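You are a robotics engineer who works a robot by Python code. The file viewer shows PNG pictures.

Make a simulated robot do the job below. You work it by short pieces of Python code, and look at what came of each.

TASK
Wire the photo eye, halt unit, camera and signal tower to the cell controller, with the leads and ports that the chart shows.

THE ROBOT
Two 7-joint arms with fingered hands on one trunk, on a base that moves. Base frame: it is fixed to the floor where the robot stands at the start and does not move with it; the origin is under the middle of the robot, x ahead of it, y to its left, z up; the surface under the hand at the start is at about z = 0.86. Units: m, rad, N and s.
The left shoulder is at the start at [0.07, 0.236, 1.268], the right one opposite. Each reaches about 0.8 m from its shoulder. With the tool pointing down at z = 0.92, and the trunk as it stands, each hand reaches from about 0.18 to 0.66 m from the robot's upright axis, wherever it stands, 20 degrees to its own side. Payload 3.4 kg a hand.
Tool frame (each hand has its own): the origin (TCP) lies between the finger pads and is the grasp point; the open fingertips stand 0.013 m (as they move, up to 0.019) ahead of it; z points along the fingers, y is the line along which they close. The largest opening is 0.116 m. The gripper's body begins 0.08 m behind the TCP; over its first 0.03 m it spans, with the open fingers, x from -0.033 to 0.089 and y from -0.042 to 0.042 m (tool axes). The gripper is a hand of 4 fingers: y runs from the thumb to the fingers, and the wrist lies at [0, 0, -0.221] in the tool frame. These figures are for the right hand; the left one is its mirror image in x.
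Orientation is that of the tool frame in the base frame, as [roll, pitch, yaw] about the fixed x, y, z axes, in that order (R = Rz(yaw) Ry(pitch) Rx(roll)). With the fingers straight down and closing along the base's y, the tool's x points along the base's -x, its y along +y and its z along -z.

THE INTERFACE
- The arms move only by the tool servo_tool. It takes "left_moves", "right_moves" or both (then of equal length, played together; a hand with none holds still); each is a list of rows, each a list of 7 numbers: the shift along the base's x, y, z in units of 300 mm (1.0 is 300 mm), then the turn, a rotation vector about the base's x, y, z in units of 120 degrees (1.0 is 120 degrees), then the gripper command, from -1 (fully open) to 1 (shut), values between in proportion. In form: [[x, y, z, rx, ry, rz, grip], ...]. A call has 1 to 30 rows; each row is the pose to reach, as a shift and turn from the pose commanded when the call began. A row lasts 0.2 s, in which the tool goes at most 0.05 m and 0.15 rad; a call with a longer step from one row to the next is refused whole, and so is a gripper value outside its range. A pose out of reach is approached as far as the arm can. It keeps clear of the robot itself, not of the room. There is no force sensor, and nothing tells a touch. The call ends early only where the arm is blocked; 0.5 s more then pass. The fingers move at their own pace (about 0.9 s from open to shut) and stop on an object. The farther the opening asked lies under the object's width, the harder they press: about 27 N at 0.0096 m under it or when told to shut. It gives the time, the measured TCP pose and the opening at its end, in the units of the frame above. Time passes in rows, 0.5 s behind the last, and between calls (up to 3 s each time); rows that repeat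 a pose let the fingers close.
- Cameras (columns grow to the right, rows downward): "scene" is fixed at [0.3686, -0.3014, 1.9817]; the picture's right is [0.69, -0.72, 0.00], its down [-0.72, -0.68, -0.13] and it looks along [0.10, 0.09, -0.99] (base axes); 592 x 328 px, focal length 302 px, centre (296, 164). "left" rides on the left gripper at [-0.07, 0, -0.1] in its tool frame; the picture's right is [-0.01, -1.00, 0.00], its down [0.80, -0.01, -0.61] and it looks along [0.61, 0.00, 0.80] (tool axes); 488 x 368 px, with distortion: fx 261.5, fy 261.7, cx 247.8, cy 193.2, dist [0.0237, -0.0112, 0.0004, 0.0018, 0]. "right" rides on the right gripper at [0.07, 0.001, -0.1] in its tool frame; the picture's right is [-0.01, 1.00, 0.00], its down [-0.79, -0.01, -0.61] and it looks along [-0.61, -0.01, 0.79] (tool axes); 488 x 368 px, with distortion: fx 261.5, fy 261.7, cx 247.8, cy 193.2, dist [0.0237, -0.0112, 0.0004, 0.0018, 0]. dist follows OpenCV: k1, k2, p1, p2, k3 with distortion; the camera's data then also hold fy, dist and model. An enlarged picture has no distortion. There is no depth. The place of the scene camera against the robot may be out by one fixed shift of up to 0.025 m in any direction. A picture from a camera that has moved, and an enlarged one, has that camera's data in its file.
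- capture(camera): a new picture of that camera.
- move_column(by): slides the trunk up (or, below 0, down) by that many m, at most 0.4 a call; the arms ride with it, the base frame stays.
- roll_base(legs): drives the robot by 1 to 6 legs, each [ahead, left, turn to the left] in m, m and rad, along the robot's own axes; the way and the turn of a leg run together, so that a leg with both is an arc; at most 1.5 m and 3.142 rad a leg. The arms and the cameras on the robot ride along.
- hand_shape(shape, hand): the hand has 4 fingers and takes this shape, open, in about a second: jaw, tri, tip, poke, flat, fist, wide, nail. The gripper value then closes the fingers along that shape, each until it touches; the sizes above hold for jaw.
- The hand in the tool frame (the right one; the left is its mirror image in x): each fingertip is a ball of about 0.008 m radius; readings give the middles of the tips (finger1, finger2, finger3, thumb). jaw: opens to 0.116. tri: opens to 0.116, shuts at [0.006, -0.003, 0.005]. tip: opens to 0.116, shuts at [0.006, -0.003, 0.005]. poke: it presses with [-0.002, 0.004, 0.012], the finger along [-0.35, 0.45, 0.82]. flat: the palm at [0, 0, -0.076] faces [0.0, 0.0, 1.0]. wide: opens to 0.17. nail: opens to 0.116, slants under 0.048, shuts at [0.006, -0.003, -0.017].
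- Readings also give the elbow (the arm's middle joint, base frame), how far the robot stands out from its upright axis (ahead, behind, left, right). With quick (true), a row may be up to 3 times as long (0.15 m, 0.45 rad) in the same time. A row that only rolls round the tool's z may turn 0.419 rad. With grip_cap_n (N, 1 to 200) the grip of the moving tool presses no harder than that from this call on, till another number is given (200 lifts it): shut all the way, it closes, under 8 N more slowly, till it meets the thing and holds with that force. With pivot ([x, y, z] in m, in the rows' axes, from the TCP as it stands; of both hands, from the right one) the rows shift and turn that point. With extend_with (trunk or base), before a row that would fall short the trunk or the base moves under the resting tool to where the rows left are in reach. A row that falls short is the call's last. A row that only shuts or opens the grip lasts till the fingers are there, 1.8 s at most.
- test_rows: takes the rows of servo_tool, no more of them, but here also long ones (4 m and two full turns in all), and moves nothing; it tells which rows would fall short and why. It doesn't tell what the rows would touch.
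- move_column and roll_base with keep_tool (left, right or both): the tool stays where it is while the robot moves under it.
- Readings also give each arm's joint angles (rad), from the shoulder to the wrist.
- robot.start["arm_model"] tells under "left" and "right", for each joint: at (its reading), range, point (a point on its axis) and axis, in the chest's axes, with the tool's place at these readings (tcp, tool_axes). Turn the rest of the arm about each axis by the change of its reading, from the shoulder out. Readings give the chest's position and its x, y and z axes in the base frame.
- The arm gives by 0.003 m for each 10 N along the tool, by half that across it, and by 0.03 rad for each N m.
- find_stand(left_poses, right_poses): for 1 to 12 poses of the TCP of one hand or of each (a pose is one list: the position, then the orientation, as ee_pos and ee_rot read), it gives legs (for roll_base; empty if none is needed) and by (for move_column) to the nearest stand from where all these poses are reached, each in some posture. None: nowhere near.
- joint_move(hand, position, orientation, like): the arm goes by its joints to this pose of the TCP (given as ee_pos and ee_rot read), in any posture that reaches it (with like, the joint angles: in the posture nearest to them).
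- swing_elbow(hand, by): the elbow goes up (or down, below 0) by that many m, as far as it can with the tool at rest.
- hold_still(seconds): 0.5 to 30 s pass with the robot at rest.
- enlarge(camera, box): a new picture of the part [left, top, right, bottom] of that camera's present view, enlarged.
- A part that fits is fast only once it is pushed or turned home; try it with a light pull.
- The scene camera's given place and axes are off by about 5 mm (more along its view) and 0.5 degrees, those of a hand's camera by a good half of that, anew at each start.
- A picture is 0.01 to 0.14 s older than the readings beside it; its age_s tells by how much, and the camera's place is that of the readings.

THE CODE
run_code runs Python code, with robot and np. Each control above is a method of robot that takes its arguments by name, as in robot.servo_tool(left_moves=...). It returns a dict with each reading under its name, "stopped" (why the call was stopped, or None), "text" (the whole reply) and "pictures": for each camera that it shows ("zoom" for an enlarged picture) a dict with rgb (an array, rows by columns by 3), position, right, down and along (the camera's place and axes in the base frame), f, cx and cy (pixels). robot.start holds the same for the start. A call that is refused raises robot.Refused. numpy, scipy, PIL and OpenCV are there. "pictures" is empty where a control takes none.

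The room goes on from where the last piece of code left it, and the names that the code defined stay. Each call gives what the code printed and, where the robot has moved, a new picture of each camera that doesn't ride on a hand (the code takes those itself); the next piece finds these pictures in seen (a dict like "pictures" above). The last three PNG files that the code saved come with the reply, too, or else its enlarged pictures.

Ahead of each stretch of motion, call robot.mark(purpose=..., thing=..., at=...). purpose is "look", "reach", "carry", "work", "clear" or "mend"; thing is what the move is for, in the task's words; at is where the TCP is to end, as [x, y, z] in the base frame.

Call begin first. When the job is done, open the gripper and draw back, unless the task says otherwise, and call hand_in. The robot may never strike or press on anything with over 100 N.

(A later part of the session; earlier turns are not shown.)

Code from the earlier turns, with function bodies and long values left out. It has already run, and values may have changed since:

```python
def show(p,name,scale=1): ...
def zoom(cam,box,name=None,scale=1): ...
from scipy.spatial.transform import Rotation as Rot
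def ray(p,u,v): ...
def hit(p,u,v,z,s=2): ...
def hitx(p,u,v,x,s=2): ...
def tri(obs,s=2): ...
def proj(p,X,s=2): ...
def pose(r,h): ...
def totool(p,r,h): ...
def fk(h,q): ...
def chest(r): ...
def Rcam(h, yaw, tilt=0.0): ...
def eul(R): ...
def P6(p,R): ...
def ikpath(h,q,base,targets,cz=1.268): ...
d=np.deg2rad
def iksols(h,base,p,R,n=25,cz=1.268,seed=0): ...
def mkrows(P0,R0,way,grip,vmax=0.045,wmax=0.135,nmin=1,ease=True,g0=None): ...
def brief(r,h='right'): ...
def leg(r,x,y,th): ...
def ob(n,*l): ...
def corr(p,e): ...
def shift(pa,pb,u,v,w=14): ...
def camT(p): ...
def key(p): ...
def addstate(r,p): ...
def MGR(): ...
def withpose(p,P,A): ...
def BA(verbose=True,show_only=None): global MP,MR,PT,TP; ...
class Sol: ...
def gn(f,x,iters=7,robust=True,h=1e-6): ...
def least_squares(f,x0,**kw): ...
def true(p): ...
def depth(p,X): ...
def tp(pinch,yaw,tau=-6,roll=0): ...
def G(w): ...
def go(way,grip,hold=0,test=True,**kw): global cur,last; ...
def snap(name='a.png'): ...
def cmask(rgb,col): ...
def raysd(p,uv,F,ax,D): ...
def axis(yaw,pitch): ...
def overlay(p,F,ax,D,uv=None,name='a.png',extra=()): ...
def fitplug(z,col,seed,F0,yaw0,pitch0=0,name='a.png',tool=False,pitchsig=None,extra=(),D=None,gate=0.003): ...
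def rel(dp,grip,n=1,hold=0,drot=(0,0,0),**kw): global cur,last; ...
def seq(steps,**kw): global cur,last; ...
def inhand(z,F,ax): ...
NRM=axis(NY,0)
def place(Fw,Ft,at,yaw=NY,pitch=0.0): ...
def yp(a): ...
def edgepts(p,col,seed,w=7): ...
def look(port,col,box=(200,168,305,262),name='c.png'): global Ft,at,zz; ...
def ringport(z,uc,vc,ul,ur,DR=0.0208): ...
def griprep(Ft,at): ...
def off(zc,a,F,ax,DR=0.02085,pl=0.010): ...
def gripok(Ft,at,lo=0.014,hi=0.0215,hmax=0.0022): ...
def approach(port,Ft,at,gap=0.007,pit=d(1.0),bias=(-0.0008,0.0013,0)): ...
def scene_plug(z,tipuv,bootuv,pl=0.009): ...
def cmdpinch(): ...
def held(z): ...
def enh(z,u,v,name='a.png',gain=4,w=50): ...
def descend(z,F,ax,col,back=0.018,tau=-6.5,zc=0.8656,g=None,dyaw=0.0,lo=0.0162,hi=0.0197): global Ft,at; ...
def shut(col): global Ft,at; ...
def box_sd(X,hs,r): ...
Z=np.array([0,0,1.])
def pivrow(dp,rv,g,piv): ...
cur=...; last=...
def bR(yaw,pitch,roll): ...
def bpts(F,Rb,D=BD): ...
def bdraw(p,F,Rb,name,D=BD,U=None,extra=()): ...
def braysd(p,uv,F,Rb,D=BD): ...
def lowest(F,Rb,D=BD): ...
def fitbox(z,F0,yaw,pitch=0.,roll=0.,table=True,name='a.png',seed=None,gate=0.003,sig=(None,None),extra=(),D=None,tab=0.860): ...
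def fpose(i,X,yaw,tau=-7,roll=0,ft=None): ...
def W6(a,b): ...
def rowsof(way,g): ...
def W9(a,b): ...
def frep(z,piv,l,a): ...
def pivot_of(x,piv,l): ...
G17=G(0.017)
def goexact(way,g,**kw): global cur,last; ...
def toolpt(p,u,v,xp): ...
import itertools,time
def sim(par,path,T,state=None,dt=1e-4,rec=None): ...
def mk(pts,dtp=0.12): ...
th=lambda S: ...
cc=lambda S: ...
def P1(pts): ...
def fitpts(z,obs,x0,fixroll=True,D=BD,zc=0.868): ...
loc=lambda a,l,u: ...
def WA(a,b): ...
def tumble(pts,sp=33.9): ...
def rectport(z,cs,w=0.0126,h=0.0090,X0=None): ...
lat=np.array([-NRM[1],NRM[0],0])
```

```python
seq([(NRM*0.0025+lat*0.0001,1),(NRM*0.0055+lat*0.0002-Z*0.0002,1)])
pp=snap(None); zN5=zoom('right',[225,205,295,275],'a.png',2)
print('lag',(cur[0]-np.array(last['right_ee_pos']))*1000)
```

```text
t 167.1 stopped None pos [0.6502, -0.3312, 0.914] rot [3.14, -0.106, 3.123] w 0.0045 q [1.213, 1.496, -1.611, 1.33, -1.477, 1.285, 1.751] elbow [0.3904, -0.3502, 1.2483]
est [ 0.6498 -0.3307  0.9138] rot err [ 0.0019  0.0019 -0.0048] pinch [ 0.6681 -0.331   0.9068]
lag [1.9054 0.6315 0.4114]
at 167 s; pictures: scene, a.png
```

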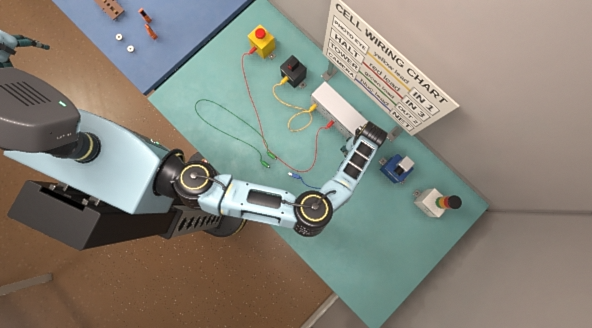

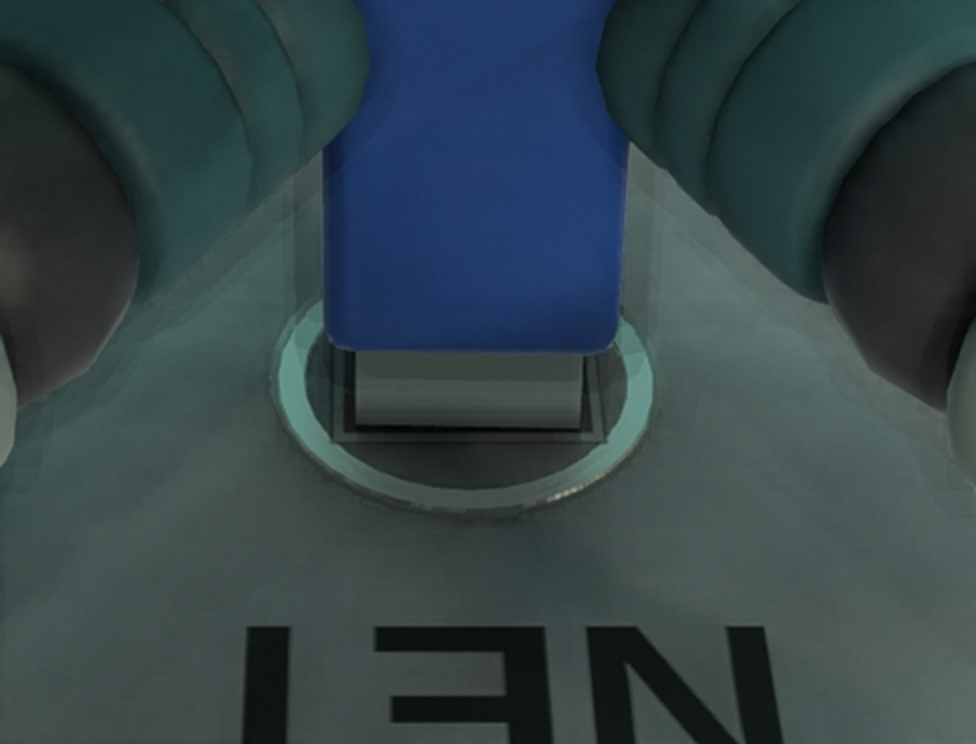

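```python
seq([(NRM*0.0035,1),(NRM*0.007-Z*0.0002,1),(NRM*0.010-Z*0.0004,1),(NRM*0.0125-Z*0.0005,1)])
pp=snap('b.png'); zN6=zoom('right',[225,205,295,275],'a.png',2)
print('lag',(cur[0]-np.array(last['right_ee_pos']))*1000)
```

```text
t 168.3 stopped None pos [0.6577, -0.3308, 0.9133] rot [-3.14, -0.112, 3.124] w 0.0045 q [1.215, 1.452, -1.604, 1.264, -1.471, 1.302, 1.728] elbow [0.4022, -0.344, 1.2449]
est [ 0.6573 -0.3305  0.9133] rot err [-0.0012  0.0078 -0.0033] pinch [ 0.6756 -0.3309  0.9062]
lag [ 6.9022 -0.0521  0.6114]
at 168 s; pictures: scene, b.png, a.png
```

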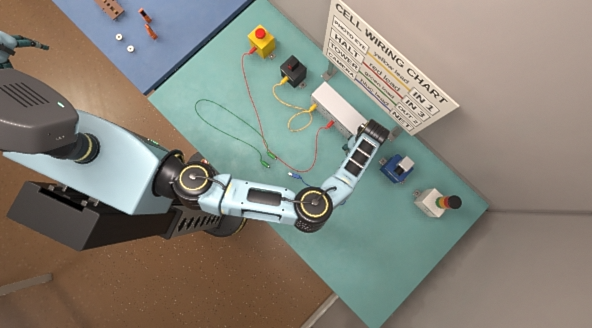

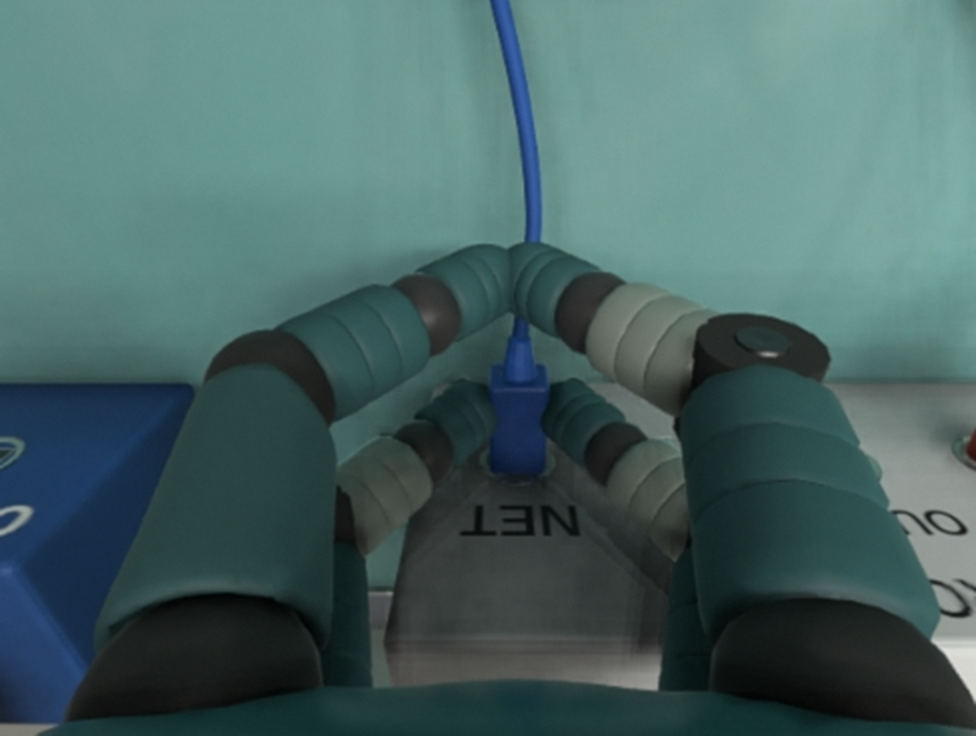

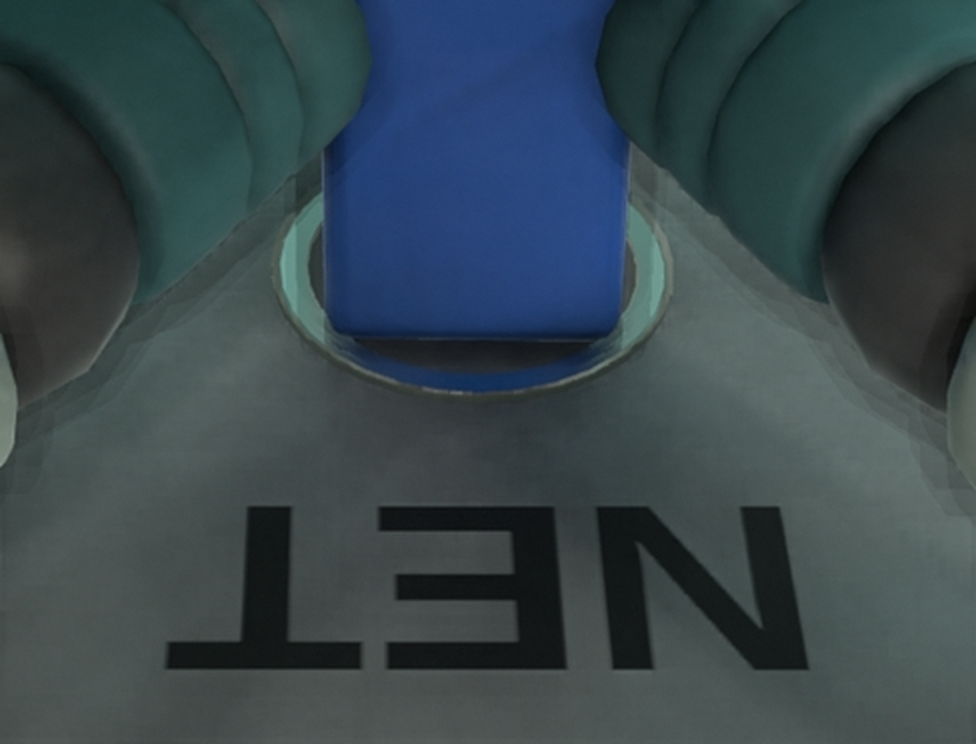

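```python
seq([(NRM*0.0015,1)])
pp=snap(None); zN7=zoom('right',[225,205,295,275],'a.png',2); print('lag',(cur[0]-np.array(last['right_ee_pos']))*1000)
seq([(-NRM*0.004+Z*0.0002,1),(-NRM*0.008+Z*0.0004,1),(-NRM*0.0112+Z*0.0005,1)])
pp=snap(None); zN8=zoom('right',[225,205,295,275],'b.png',2); print('lag',(cur[0]-np.array(last['right_ee_pos']))*1000)
```

```text
t 168.9 stopped None pos [0.6579, -0.3309, 0.9133] rot [-3.14, -0.114, 3.124] w 0.0045 q [1.215, 1.447, -1.604, 1.255, -1.47, 1.304, 1.724] elbow [0.4012, -0.3461, 1.2439]
est [ 0.6575 -0.3306  0.9133] rot err [-0.0013  0.0094 -0.0029] pinch [ 0.6758 -0.331   0.9062]
lag [8.2018 0.0138 0.6114]
t 169.8 stopped None pos [0.656, -0.3308, 0.9132] rot [-3.14, -0.102, 3.125] w 0.0045 q [1.21, 1.484, -1.6, 1.307, -1.477, 1.286, 1.744] elbow [0.3951, -0.35, 1.2485]
est [ 0.6552 -0.3306  0.9127] rot err [ 0.     -0.0005 -0.0032] pinch [ 0.6736 -0.3309  0.9058]
lag [-1.0953  0.1679  1.2114]
at 170 s; pictures: scene, a.png, b.png
```

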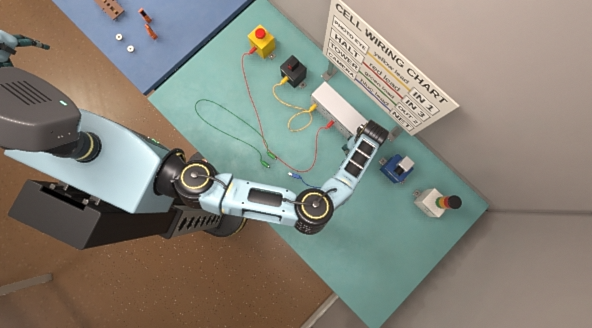

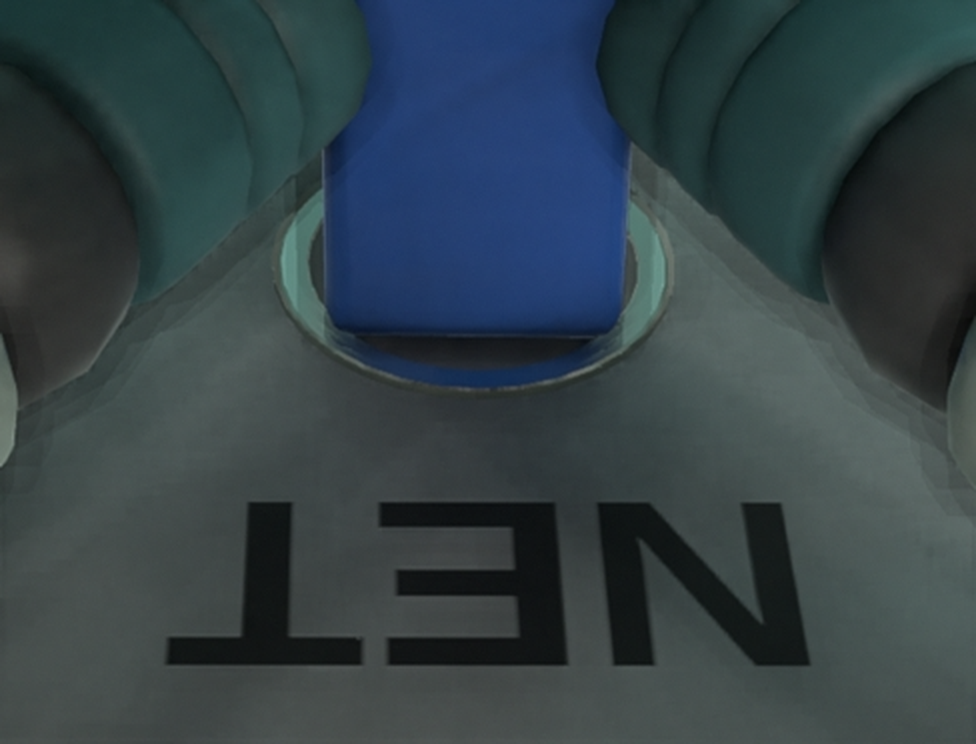

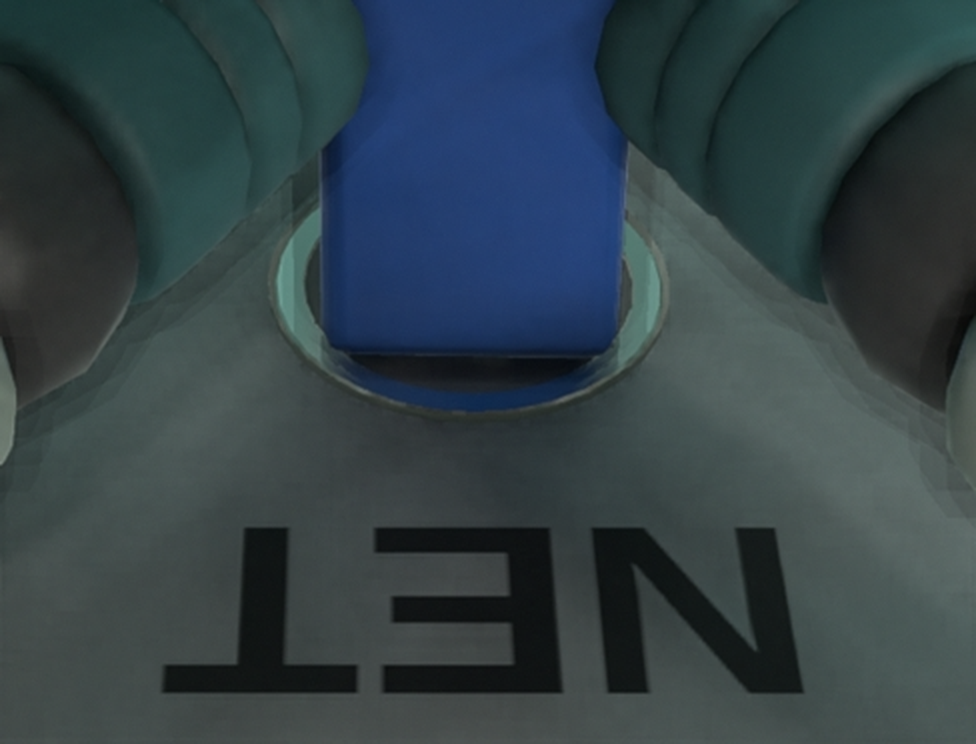

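```python
robot.mark(purpose='clear',thing='blue plug at the NET port',at=[0.645,-0.328,0.945])
G28=G(0.028)
seq([(NRM*0.002,G28),(NRM*0.002+lat*0.002,G28),(lat*0.003+Z*0.012,G28),(-NRM*0.012+lat*0.003+Z*0.028,G28)])
pp=snap('b.png'); zN9=zoom('right',[215,160,315,260],'a.png',2)
zs=zoom('scene',[255,140,335,200],'c.png',2)
```

```text
t 171.3 stopped None pos [0.6431, -0.3295, 0.9418] rot [3.141, -0.104, 3.122] w 0.0297 q [1.239, 1.569, -1.562, 1.428, -1.501, 1.351, 1.784] elbow [0.3756, -0.3567, 1.2557]
est [ 0.6422 -0.3295  0.9417] rot err [ 0.0009  0.0003 -0.0058] pinch [ 0.6606 -0.3299  0.9347]
at 171 s; pictures: scene, b.png, a.png, c.png
```

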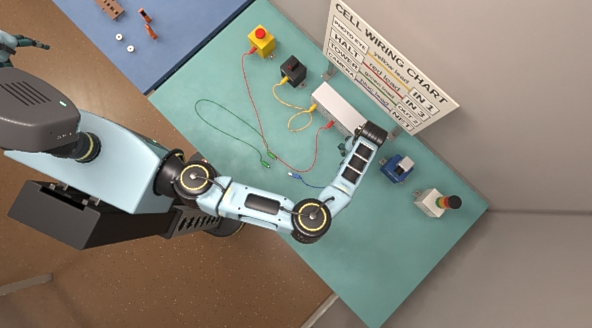

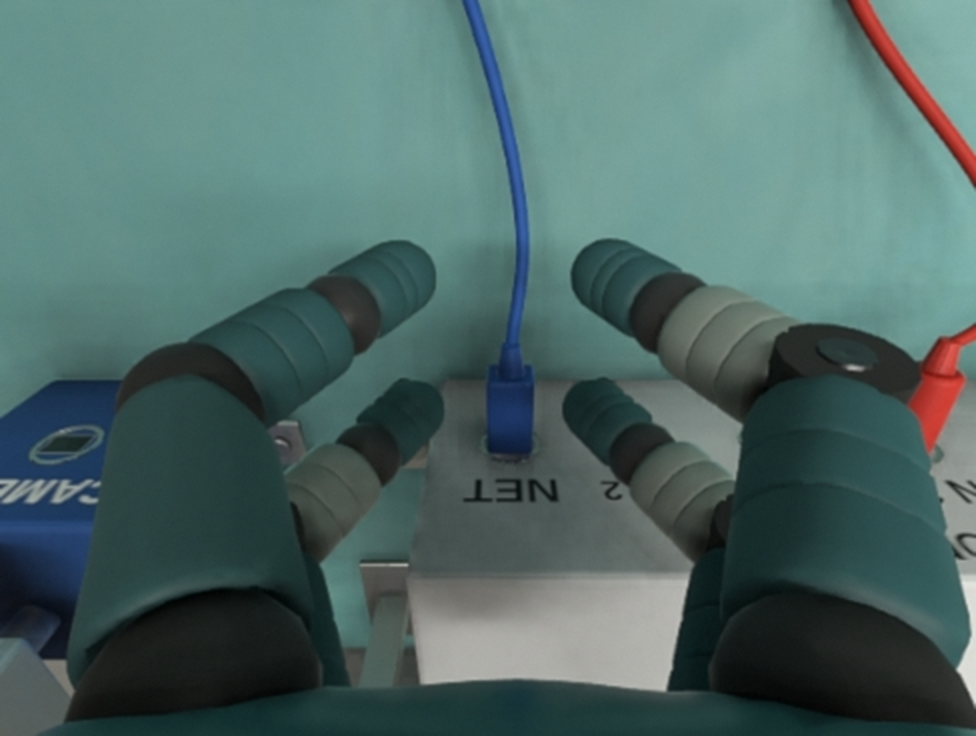

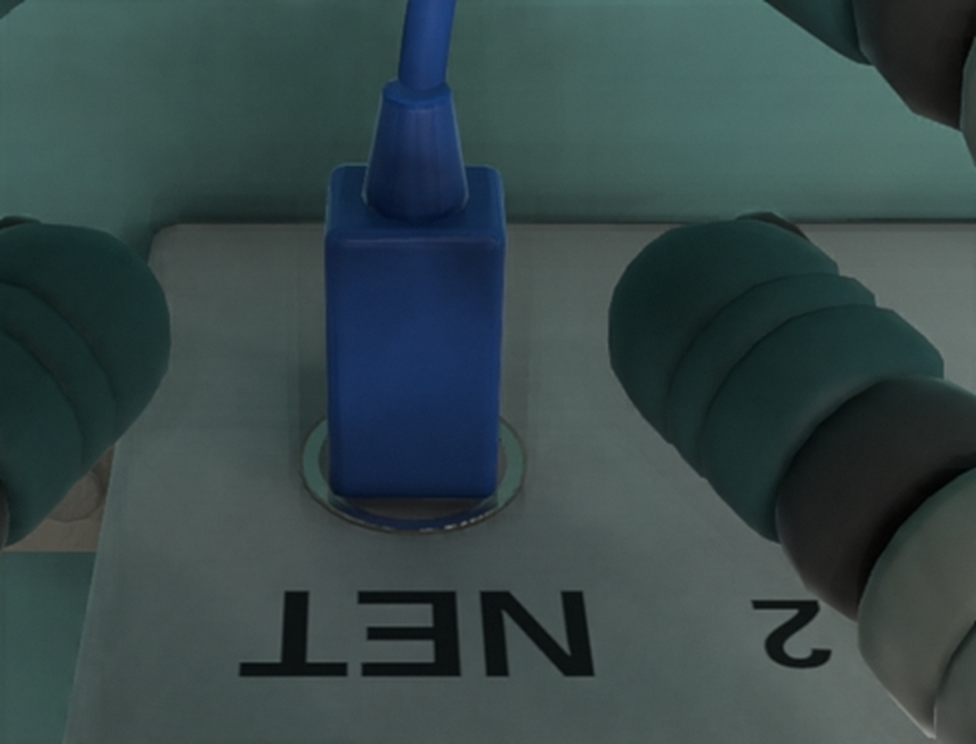

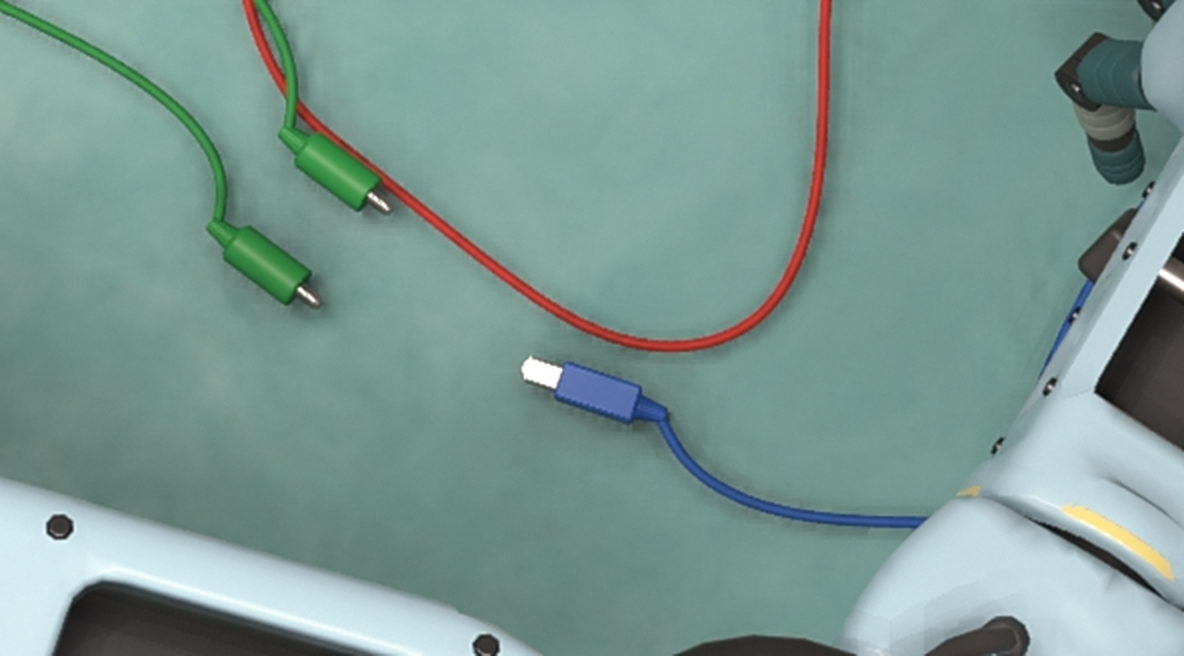

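```python
p=true(zs)
C=np.array([hit(p,u,v,0.8745) for u,v in ((565,362),(554,398),(642,388),(631,424))]); F2=(C[0]+C[1])/2; a2=F2-(C[2]+C[3])/2; a2/=np.linalg.norm(a2); l2=np.array([-a2[1],a2[0],0]); yw2=np.rad2deg(np.arctan2(a2[1],a2[0])); print(F2,yw2)
for u,v in ((560,312),(600,330),(640,343),(690,346)): X=hit(p,u,v,0.862)-F2; print('red',(X@a2*1e3).round(),(X@l2*1e3).round())
FGn,aGn=scene_plug(zs,(321,303),(210,226)); FGf,aGf=scene_plug(zs,(390,209),(282,131)); print(FGn,np.rad2deg(yp(aGn)[0]),FGf,np.rad2deg(yp(aGf)[0]))
def trows(way,g=0):
    rows=[];prev=np.zeros(3)
    for P,R in way:
        rv=Rot.from_matrix(R@cur[1].T).as_rotvec(); a=np.linalg.norm(rv)
        if a>1e-6:
            alt=rv/a*(a-2*np.pi)
            if np.linalg.norm(alt-prev)<np.linalg.norm(rv-prev): rv=alt
        prev=rv; rows.append([float(v) for v in np.r_[(P-cur[0])/0.3,rv/(2*np.pi/3),g]])
    return robot.test_rows(right_moves=rows)['text']
c2=F2-a2*0.018
print(trows([tp([0.55,-0.29,0.93],55,-7.5),tp([c2[0],c2[1],0.89]-l2*0.01,yw2,-7.5,19),tp([c2[0],c2[1],0.868]+l2*0.01,yw2,-7.5),tp([0.55,-0.37,0.92],55,-7.5),tp([0.63,-0.477,0.907],-1.3,-6.5),tp([0.68,-0.478,0.907],-1.3,-6.5)]))
```

```text
[ 0.4529 -0.2207  0.8745] 114.94136988577488
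red 8.0 -23.0
red -7.0 -22.0
red -21.0 -22.0
red -38.0 -26.0
len 0.04631128434533301
len 0.045865769227502746
[ 0.4152 -0.1351  0.8675] -81.06258579482822 [ 0.4547 -0.1298  0.8675] -82.31499762505238
every row is in reach
right fingertips at the last pose, as now bent (base frame): [[0.642, -0.455, 0.91], [0.68, -0.456, 0.906], [0.679, -0.502, 0.906], [0.641, -0.5, 0.911]]
at 171 s; pictures: scene
```

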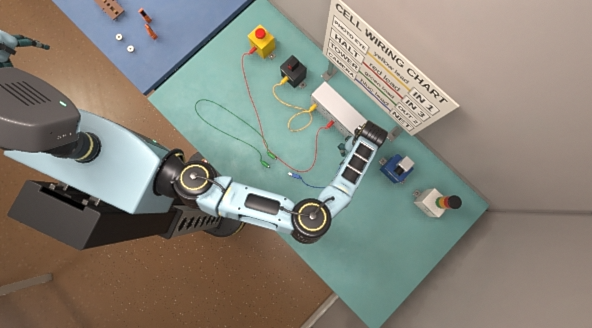

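```python
aA,lA=a2.copy(),l2.copy(); aA[2]=0; pivA=F2-aA*0.018+lA*0.0061; pivA[2]=0.86; ywA=yw2+0.4; ftA=[-0.019,0.017,0.004]
hov=fpose(1,WA(-1.0,28.0),ywA,tau=-7.5,roll=14.5,ft=ftA)
robot.mark(purpose='reach',thing='blue lead, second plug',at=[float(v) for v in hov[0]])
go([tp([0.56,-0.285,0.932],52,-7.5,6),fpose(1,WA(-6,42),ywA-3,tau=-7.5,roll=14,ft=ftA),hov],G17)
pp=snap('b.png'); zC1=zoom('right',[190,130,330,260],'a.png',2); pp=snap(None)
xc=fitbox(zC1,np.r_[F2[:2],0.8675],d(yw2),0,d(-90),name='c.png',sig=(None,0.005))
aA=axis(xc[3],0); lA=np.array([-aA[1],aA[0],0]); pivA=xc[:3]-aA*0.018+lA*0.00625; pivA[2]=0.86
frep(zC1,pivA,lA,aA)
```

```text
t 175.2 stopped None pos [0.4806, -0.2469, 0.8885] rot [2.887, -0.127, -1.099] w 0.0174 q [1.129, 1.735, -1.765, 2.175, -1.916, 1.3, 0.426] elbow [0.3323, -0.3741, 1.2666]
17 rows; want [ 0.4801 -0.2479  0.89  ]
est [ 0.4803 -0.2467  0.8881] rot err [ 0.0004 -0.002  -0.0042] pinch [ 0.4709 -0.231   0.8809]
est [ 0.4803 -0.2467  0.8881] rot err [ 0.0004 -0.002  -0.0042] pinch [ 0.4709 -0.231   0.8809]
front [ 0.4555 -0.2204  0.8691] yaw 114.4 pitch -0.0 roll -90.0 res 0.54 251 351
finger2 rel pivot -0.3 z 26.0 along 2.1
finger3 rel pivot -32.2 z 17.1 along 2.1
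[[0.0188, 0.017, 0.0037], [-0.0192, 0.0164, 0.0039], [-0.0189, -0.0167, 0.0046], [0.0182, -0.0166, 0.0048]] cmd-est [-0.2301 -1.2832  1.916 ]
at 175 s; pictures: scene, b.png, a.png, c.png
```

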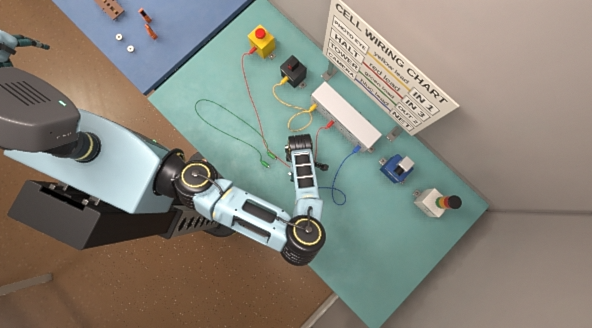

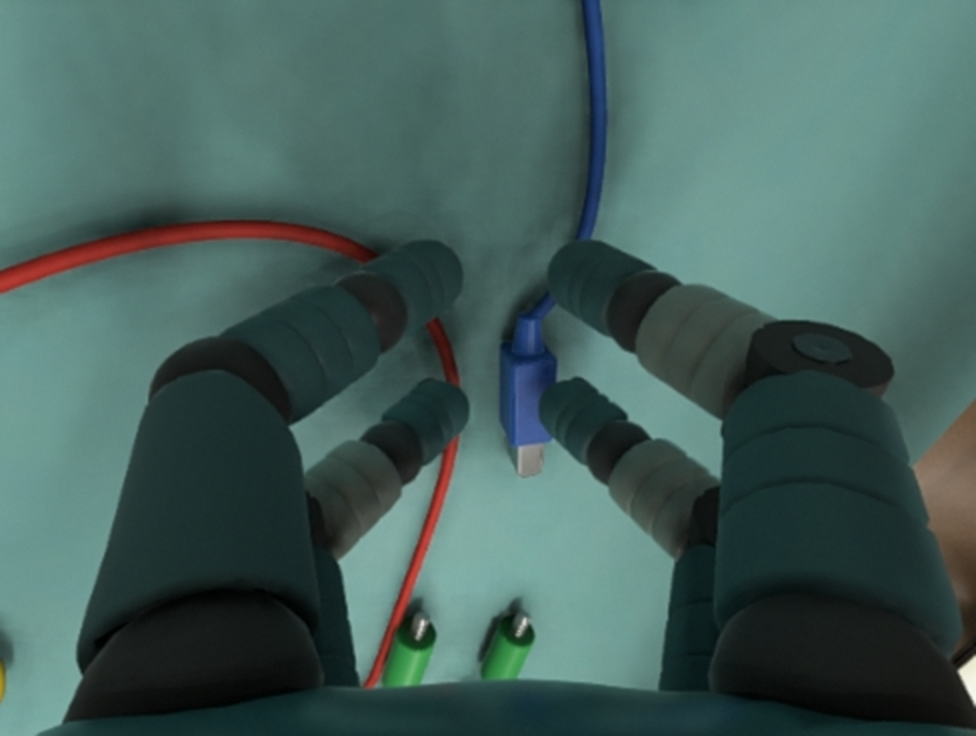

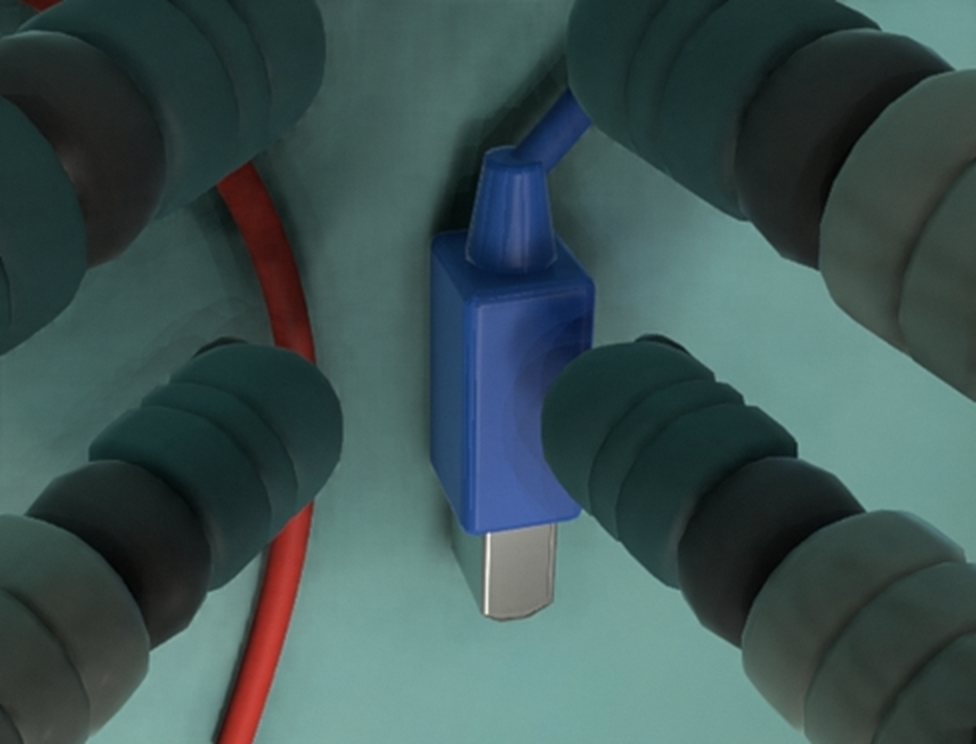

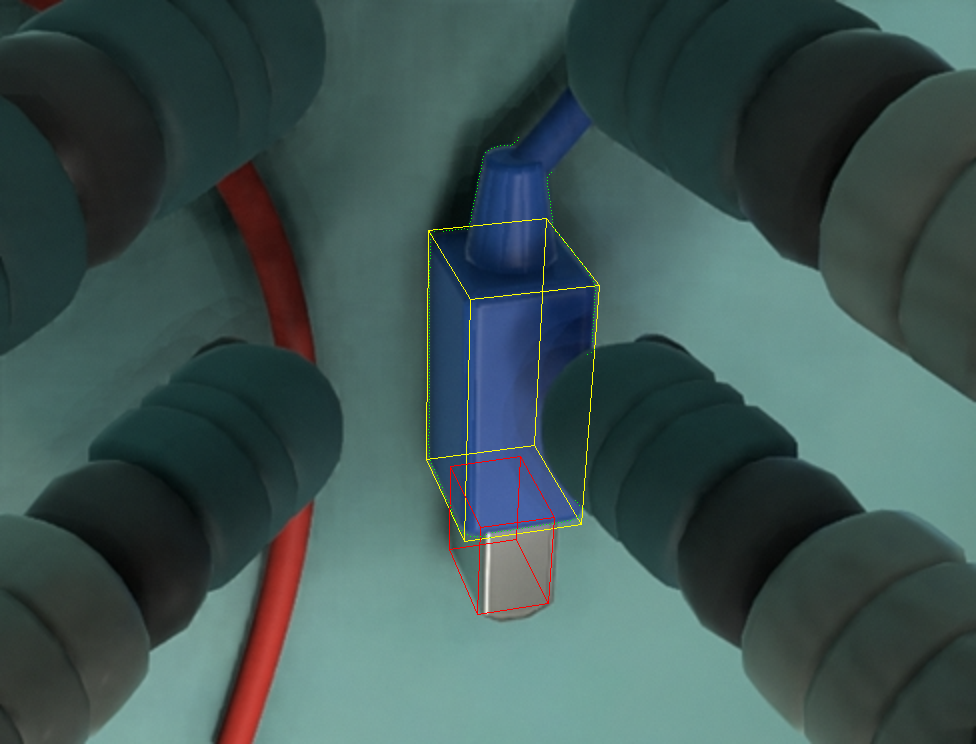

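```python
pivA=pivA-aA*0.0007; ywA=115.2
robot.mark(purpose='work',thing='roll the second blue plug onto its wide side and pinch it',at=[0.452,-0.256,0.875])
goexact(tumble([(-0.6,21.8,13),(4.8,21.5,12.6),(10.8,20.0,10.3)],sp=33.2),G17)
pp=snap(None); zC2=zoom('right',[190,130,330,260],'a.png',2); pp=snap(None)
try: frep(zC2,pivA,lA,aA)
except KeyError: print('moving',last['right_fingertips'])
```

```text
t 176.4 stopped None pos [0.4729, -0.251, 0.882] rot [2.846, -0.123, -1.094] w 0.018 q [1.11, 1.716, -1.772, 2.15, -1.906, 1.311, 0.419] elbow [0.338, -0.3753, 1.2645]
est [ 0.4726 -0.2505  0.8816] rot err [ 0.0036 -0.0026 -0.0014] pinch [ 0.4629 -0.2349  0.8745]
est [ 0.4725 -0.2505  0.8817] rot err [ 0.0037 -0.0026 -0.0015] pinch [ 0.4628 -0.2349  0.8746]
finger2 rel pivot 9.6 z 19.9 along 1.8
finger3 rel pivot -23.5 z 10.6 along 2.2
[[0.0188, 0.017, 0.0037], [-0.0186, 0.0174, 0.0047], [-0.0185, -0.017, 0.0041], [0.0182, -0.0166, 0.0048]] cmd-est [-0.6183 -2.7757 -0.4806]
at 177 s; pictures: scene, a.png
```

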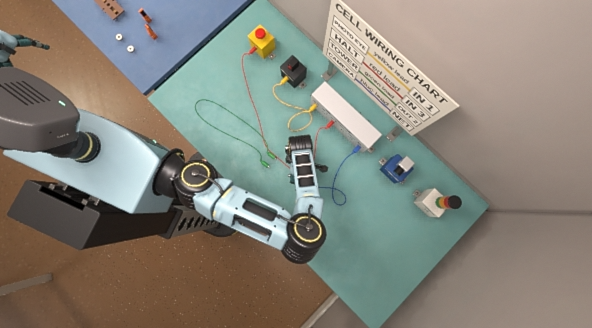

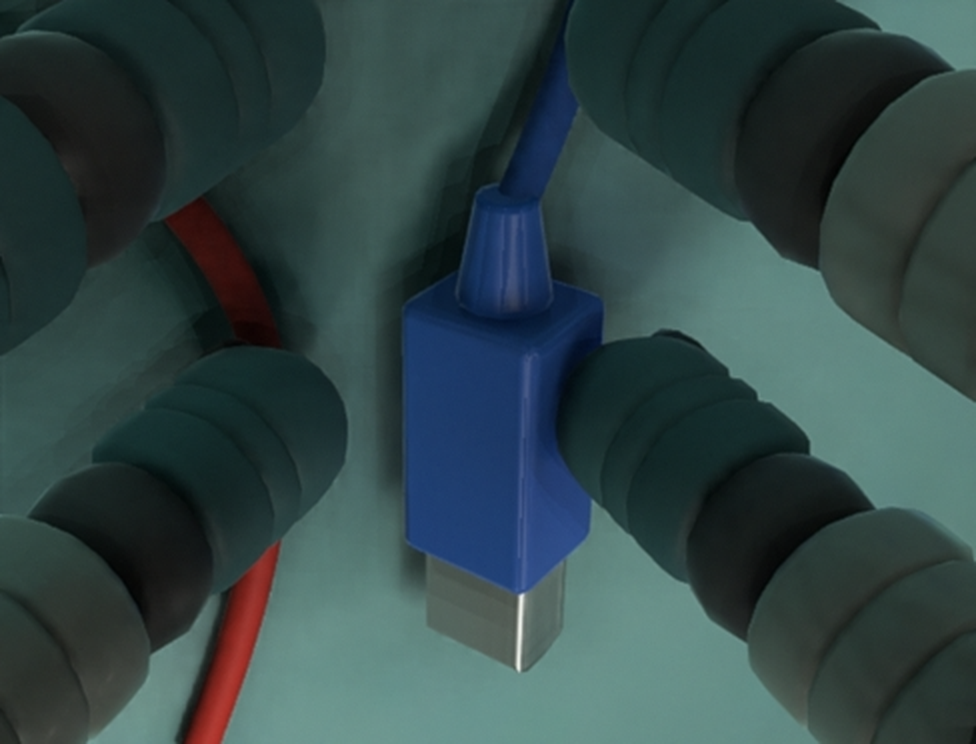

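```python
for z,pts in ((zC1,((288,320),(295,520))),(zC2,((250,315),(258,565)))):
    p=true(z); print([(((hit(p,u,v,0.862)-pivA)@lA*1e3).round(1),((hit(p,u,v,0.862)-pivA)@aA*1e3).round(1)) for u,v in pts])
```

```text
[(np.float64(-26.6), np.float64(-0.2)), (np.float64(-26.8), np.float64(23.9))]
[(np.float64(-21.6), np.float64(-5.1)), (np.float64(-22.2), np.float64(23.6))]
at 177 s; pictures: none, as the robot has not moved
```

```python
g=list(itertools.product([0.5,0.8,1.2],[0.35,0.5,0.9],[12,30,100],[0.01],[-1,0,0.7],[-1,0,1]))
par=dict(zip(('mf','mt','kt','m','dz','dx'),np.array(g).T))
S0_=sim(par,*mk(P1([(-0.5,26,34,14),(-0.5,22,34,13),(4.8,22,34,12.6),(9.6,20.6,34,10.8)])))
cands={
'high':[(9.6,20.6,34,10.8),(12.5,19.2,33,13),(13.2,18.8,30,13),(14.5,17.8,29.5,10.5),(16,16.4,29.5,8.5),(18.6,13.2,29,8.3),(21,9.5,29,8.3),(21.5,8.3,27,8.3)],
'late':[(9.6,20.6,34,10.8),(12.5,19.2,33,13),(15.5,17,33,12.5),(16.5,16,30,11),(18,14.2,29,9.5),(19.5,12,29,8.3),(21,9.5,29,8.3),(21.5,8.3,27,8.3)],
'mid':[(9.6,20.6,34,10.8),(12.5,19.2,33,12.5),(14,18,33,11),(14.5,17.6,29.5,10),(16,16.4,29.5,8.5),(18.6,13.2,29,8.3),(21,9.5,29,8.3),(21.5,8.3,27,8.3)],
}
for k,v in cands.items():
    S=sim(par,*mk(P1(v)),rec=0.12,state=S0_); ok=abs(th(S)-90)<15
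    print(k,'ok',ok.mean().round(2),{n:[(float(u),round(float(ok[par[n]==u].mean()),2)) for u in np.unique(par[n])] for n in('mf','mt','kt','dz','dx')},'Fmax',S['Fm'].max().round(1))
    print('   median theta',np.median(S['rec'],1).round(0),' 10%',np.percentile(S['rec'],10,axis=1).round(0))
```

```text
high ok 0.7 {'mf': [(0.5, 0.64), (0.8, 0.7), (1.2, 0.74)], 'mt': [(0.35, 0.3), (0.5, 0.81), (0.9, 0.98)], 'kt': [(12.0, 0.6), (30.0, 0.65), (100.0, 0.83)], 'dz': [(-1.0, 0.57), (0.0, 0.73), (0.7, 0.79)], 'dx': [(-1.0, 0.73), (0.0, 0.68), (1.0, 0.68)]} Fmax 9.2
   median theta [35. 43. 45. 52. 60. 72. 83. 88. 88. 88.]  10% [33.  0.  0.  0. -0.  0.  0.  0.  0.  0.]
late ok 0.58 {'mf': [(0.5, 0.44), (0.8, 0.62), (1.2, 0.69)], 'mt': [(0.35, 0.22), (0.5, 0.58), (0.9, 0.95)], 'kt': [(12.0, 0.49), (30.0, 0.53), (100.0, 0.73)], 'dz': [(-1.0, 0.53), (0.0, 0.58), (0.7, 0.64)], 'dx': [(-1.0, 0.54), (0.0, 0.6), (1.0, 0.6)]} Fmax 8.7
   median theta [35. 43. 53. 59. 67. 75. 82. 87. 87. 87.]  10% [33.  0.  0.  0.  0.  0.  0.  0.  0.  0.]
mid ok 0.68 {'mf': [(0.5, 0.6), (0.8, 0.69), (1.2, 0.74)], 'mt': [(0.35, 0.3), (0.5, 0.77), (0.9, 0.98)], 'kt': [(12.0, 0.6), (30.0, 0.6), (100.0, 0.83)], 'dz': [(-1.0, 0.58), (0.0, 0.69), (0.7, 0.77)], 'dx': [(-1.0, 0.69), (0.0, 0.67), (1.0, 0.68)]} Fmax 9.2
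   median theta [35. 43. 49. 53. 59. 71. 83. 88. 88. 88.]  10% [33.  0.  0.  0. -0.  0.  0.  0.  0.  0.]
at 177 s; pictures: none, as the robot has not moved
```

```python
cands={
'early':[(9.6,20.6,34,10.8),(10,20.4,31,12.8),(10.5,20.2,28,13),(13,18.9,28.5,11.8),(15.8,16.6,29,9.2),(18.6,13.2,29,8.3),(21,9.5,29,8.3),(21.5,8.3,27,8.3)],
'early2':[(9.6,20.6,34,10.8),(10.6,20.4,31,12.3),(11.6,20,28.5,12),(13.6,18.9,29,10),(16,16.8,29.5,8.5),(18.6,13.4,29,8.3),(21,9.5,29,8.3),(21.5,8.3,27,8.3)],
'early3':[(9.6,20.6,34,10.8),(10.6,20.4,31,12.3),(11.6,20,27,12),(13.6,18.9,28,10),(16,16.8,28.5,8.5),(18.6,13.4,28.5,8.3),(21,9.5,28,8.3),(21.5,8.3,27,8.3)],
}
for k,v in cands.items():
    S=sim(par,*mk(P1(v)),rec=0.12,state=S0_); ok=abs(th(S)-90)<15
    print(k,'ok',ok.mean().round(2),{n:[(float(u),round(float(ok[par[n]==u].mean()),2)) for u in np.unique(par[n])] for n in('mf','mt','kt','dz','dx')},'Fmax',S['Fm'].max().round(1))
    print('   median theta',np.median(S['rec'],1).round(0),' 10%',np.percentile(S['rec'],10,axis=1).round(0))
```

```text
early ok 0.84 {'mf': [(0.5, 0.74), (0.8, 0.86), (1.2, 0.9)], 'mt': [(0.35, 0.68), (0.5, 0.94), (0.9, 0.89)], 'kt': [(12.0, 0.78), (30.0, 0.84), (100.0, 0.89)], 'dz': [(-1.0, 0.81), (0.0, 0.88), (0.7, 0.81)], 'dx': [(-1.0, 0.95), (0.0, 0.89), (1.0, 0.67)]} Fmax 12.0
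   median theta [35. 35. 37. 45. 58. 71. 83. 88. 88. 88.]  10% [33. 33. 31. 33.  4.  0.  0.  0.  0.  0.]
early2 ok 0.87 {'mf': [(0.5, 0.8), (0.8, 0.88), (1.2, 0.93)], 'mt': [(0.35, 0.69), (0.5, 0.95), (0.9, 0.96)], 'kt': [(12.0, 0.83), (30.0, 0.89), (100.0, 0.89)], 'dz': [(-1.0, 0.83), (0.0, 0.9), (0.7, 0.88)], 'dx': [(-1.0, 0.96), (0.0, 0.85), (1.0, 0.79)]} Fmax 8.5
   median theta [35. 37. 41. 48. 59. 72. 84. 88. 88. 88.]  10% [33.  3.  2.  0.  0.  0.  0.  0.  0.  0.]
early3 ok 0.87 {'mf': [(0.5, 0.81), (0.8, 0.88), (1.2, 0.93)], 'mt': [(0.35, 0.69), (0.5, 0.96), (0.9, 0.96)], 'kt': [(12.0, 0.83), (30.0, 0.9), (100.0, 0.89)], 'dz': [(-1.0, 0.83), (0.0, 0.9), (0.7, 0.89)], 'dx': [(-1.0, 0.96), (0.0, 0.85), (1.0, 0.8)]} Fmax 8.8
   median theta [35. 37. 42. 47. 60. 72. 83. 87. 87. 87.]  10% [33.  3.  1.  0.  0. -0.  0.  0.  0.  0.]
at 177 s; pictures: none, as the robot has not moved
```

```python
ftA=[-0.019,0.0174,0.0045]
w=[fpose(1,WA(11.6,19.8),ywA,tau=-7.5,roll=12.8,ft=ftA),fpose(1,WA(12.4,19.4),ywA,tau=-7.5,roll=13.2,ft=ftA),fpose(1,WA(12.4,19.4),ywA,tau=-7.5,roll=13.2,ft=ftA)]
goexact(w,[G17,1,1],grip_cap_n=4)
pp=snap(None); zC3=zoom('right',[190,130,330,260],'a.png',2); pp=snap(None)
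try: frep(zC3,pivA,lA,aA)
except KeyError: print('moving',last['right_fingertips'])
```

```text
t 178.0 stopped None pos [0.4701, -0.2533, 0.8815] rot [2.911, -0.132, -1.102] w 0.0 q [1.098, 1.772, -1.782, 2.197, -1.957, 1.243, 0.435] elbow [0.3258, -0.3804, 1.2697]
est [ 0.4704 -0.2535  0.8816] rot err [-0.0022 -0.0032 -0.0014] pinch [ 0.4611 -0.2378  0.8743]
est [ 0.4704 -0.2536  0.8816] rot err [-0.0023 -0.0032 -0.0014] pinch [ 0.4612 -0.2378  0.8742]
finger2 rel pivot 12.6 z 18.5 along -0.1
finger3 rel pivot -13.5 z 11.9 along 0.6
[[0.0192, 0.0096, 0.0044], [-0.0186, 0.0174, 0.0047], [-0.0191, -0.0096, 0.0052], [0.0196, -0.0028, 0.0057]] cmd-est [ 0.3254 -0.1668  0.6294]
at 178 s; pictures: scene, a.png
```

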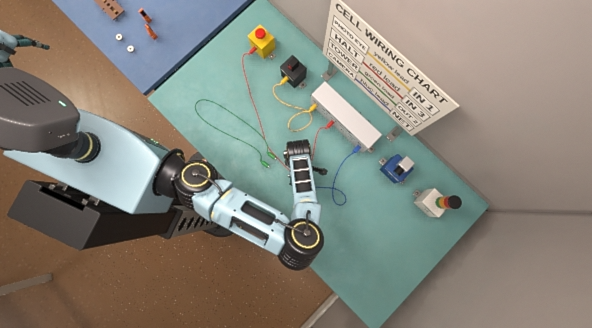

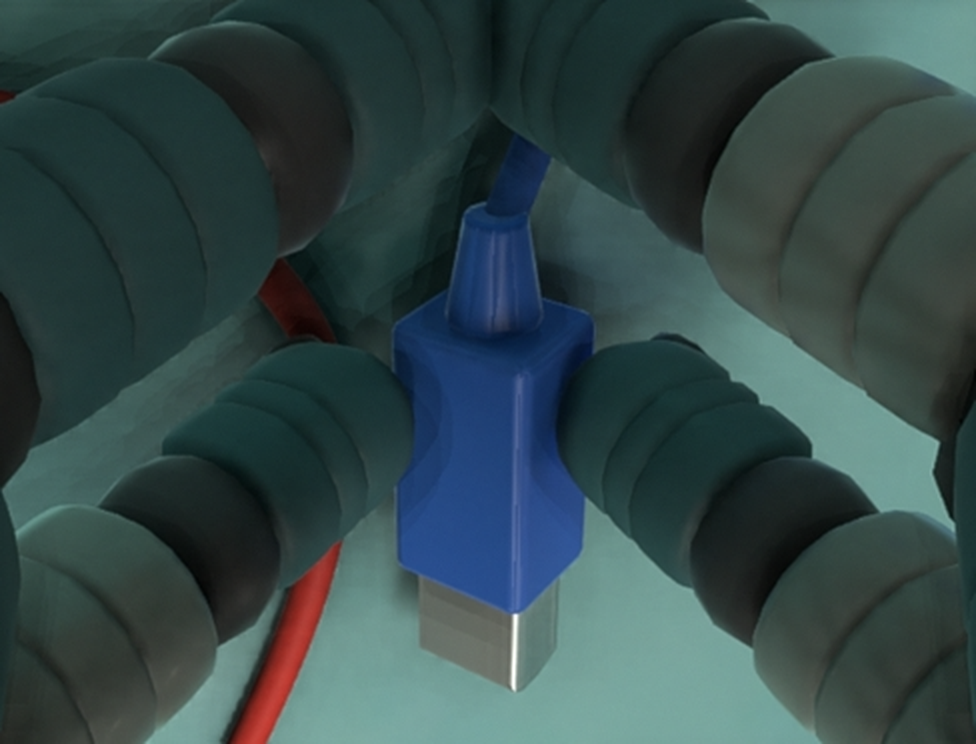

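```python
p=true(zC3); print([(((hit(p,u,v,0.862)-pivA)@lA*1e3).round(1),((hit(p,u,v,0.862)-pivA)@aA*1e3).round(1)) for u,v in ((280,280),(305,320),(315,570),(280,660),(250,735))])
xc3=fitbox(zC3,xc[:3]+lA*0.007+Z*0.001,xc[3],0,d(-132),name='c.png',seed=(480,450))
print('pivot',pivot_of(xc3,pivA,lA)+1.2)
pp=snap('b.png')
```

```text
[(np.float64(-16.7), np.float64(-10.1)), (np.float64(-14.5), np.float64(-5.7)), (np.float64(-14.4), np.float64(23.6)), (np.float64(-18.5), np.float64(34.9)), (np.float64(-22.2), np.float64(44.8))]
front [ 0.4491 -0.2244  0.872 ] yaw 115.0 pitch 0.1 roll -133.5 res 0.58 254 376
pivot 1.4801127181986098
est [ 0.4704 -0.2536  0.8816] rot err [-0.0023 -0.0032 -0.0014] pinch [ 0.4612 -0.2378  0.8742]
at 178 s; pictures: c.png, b.png
```

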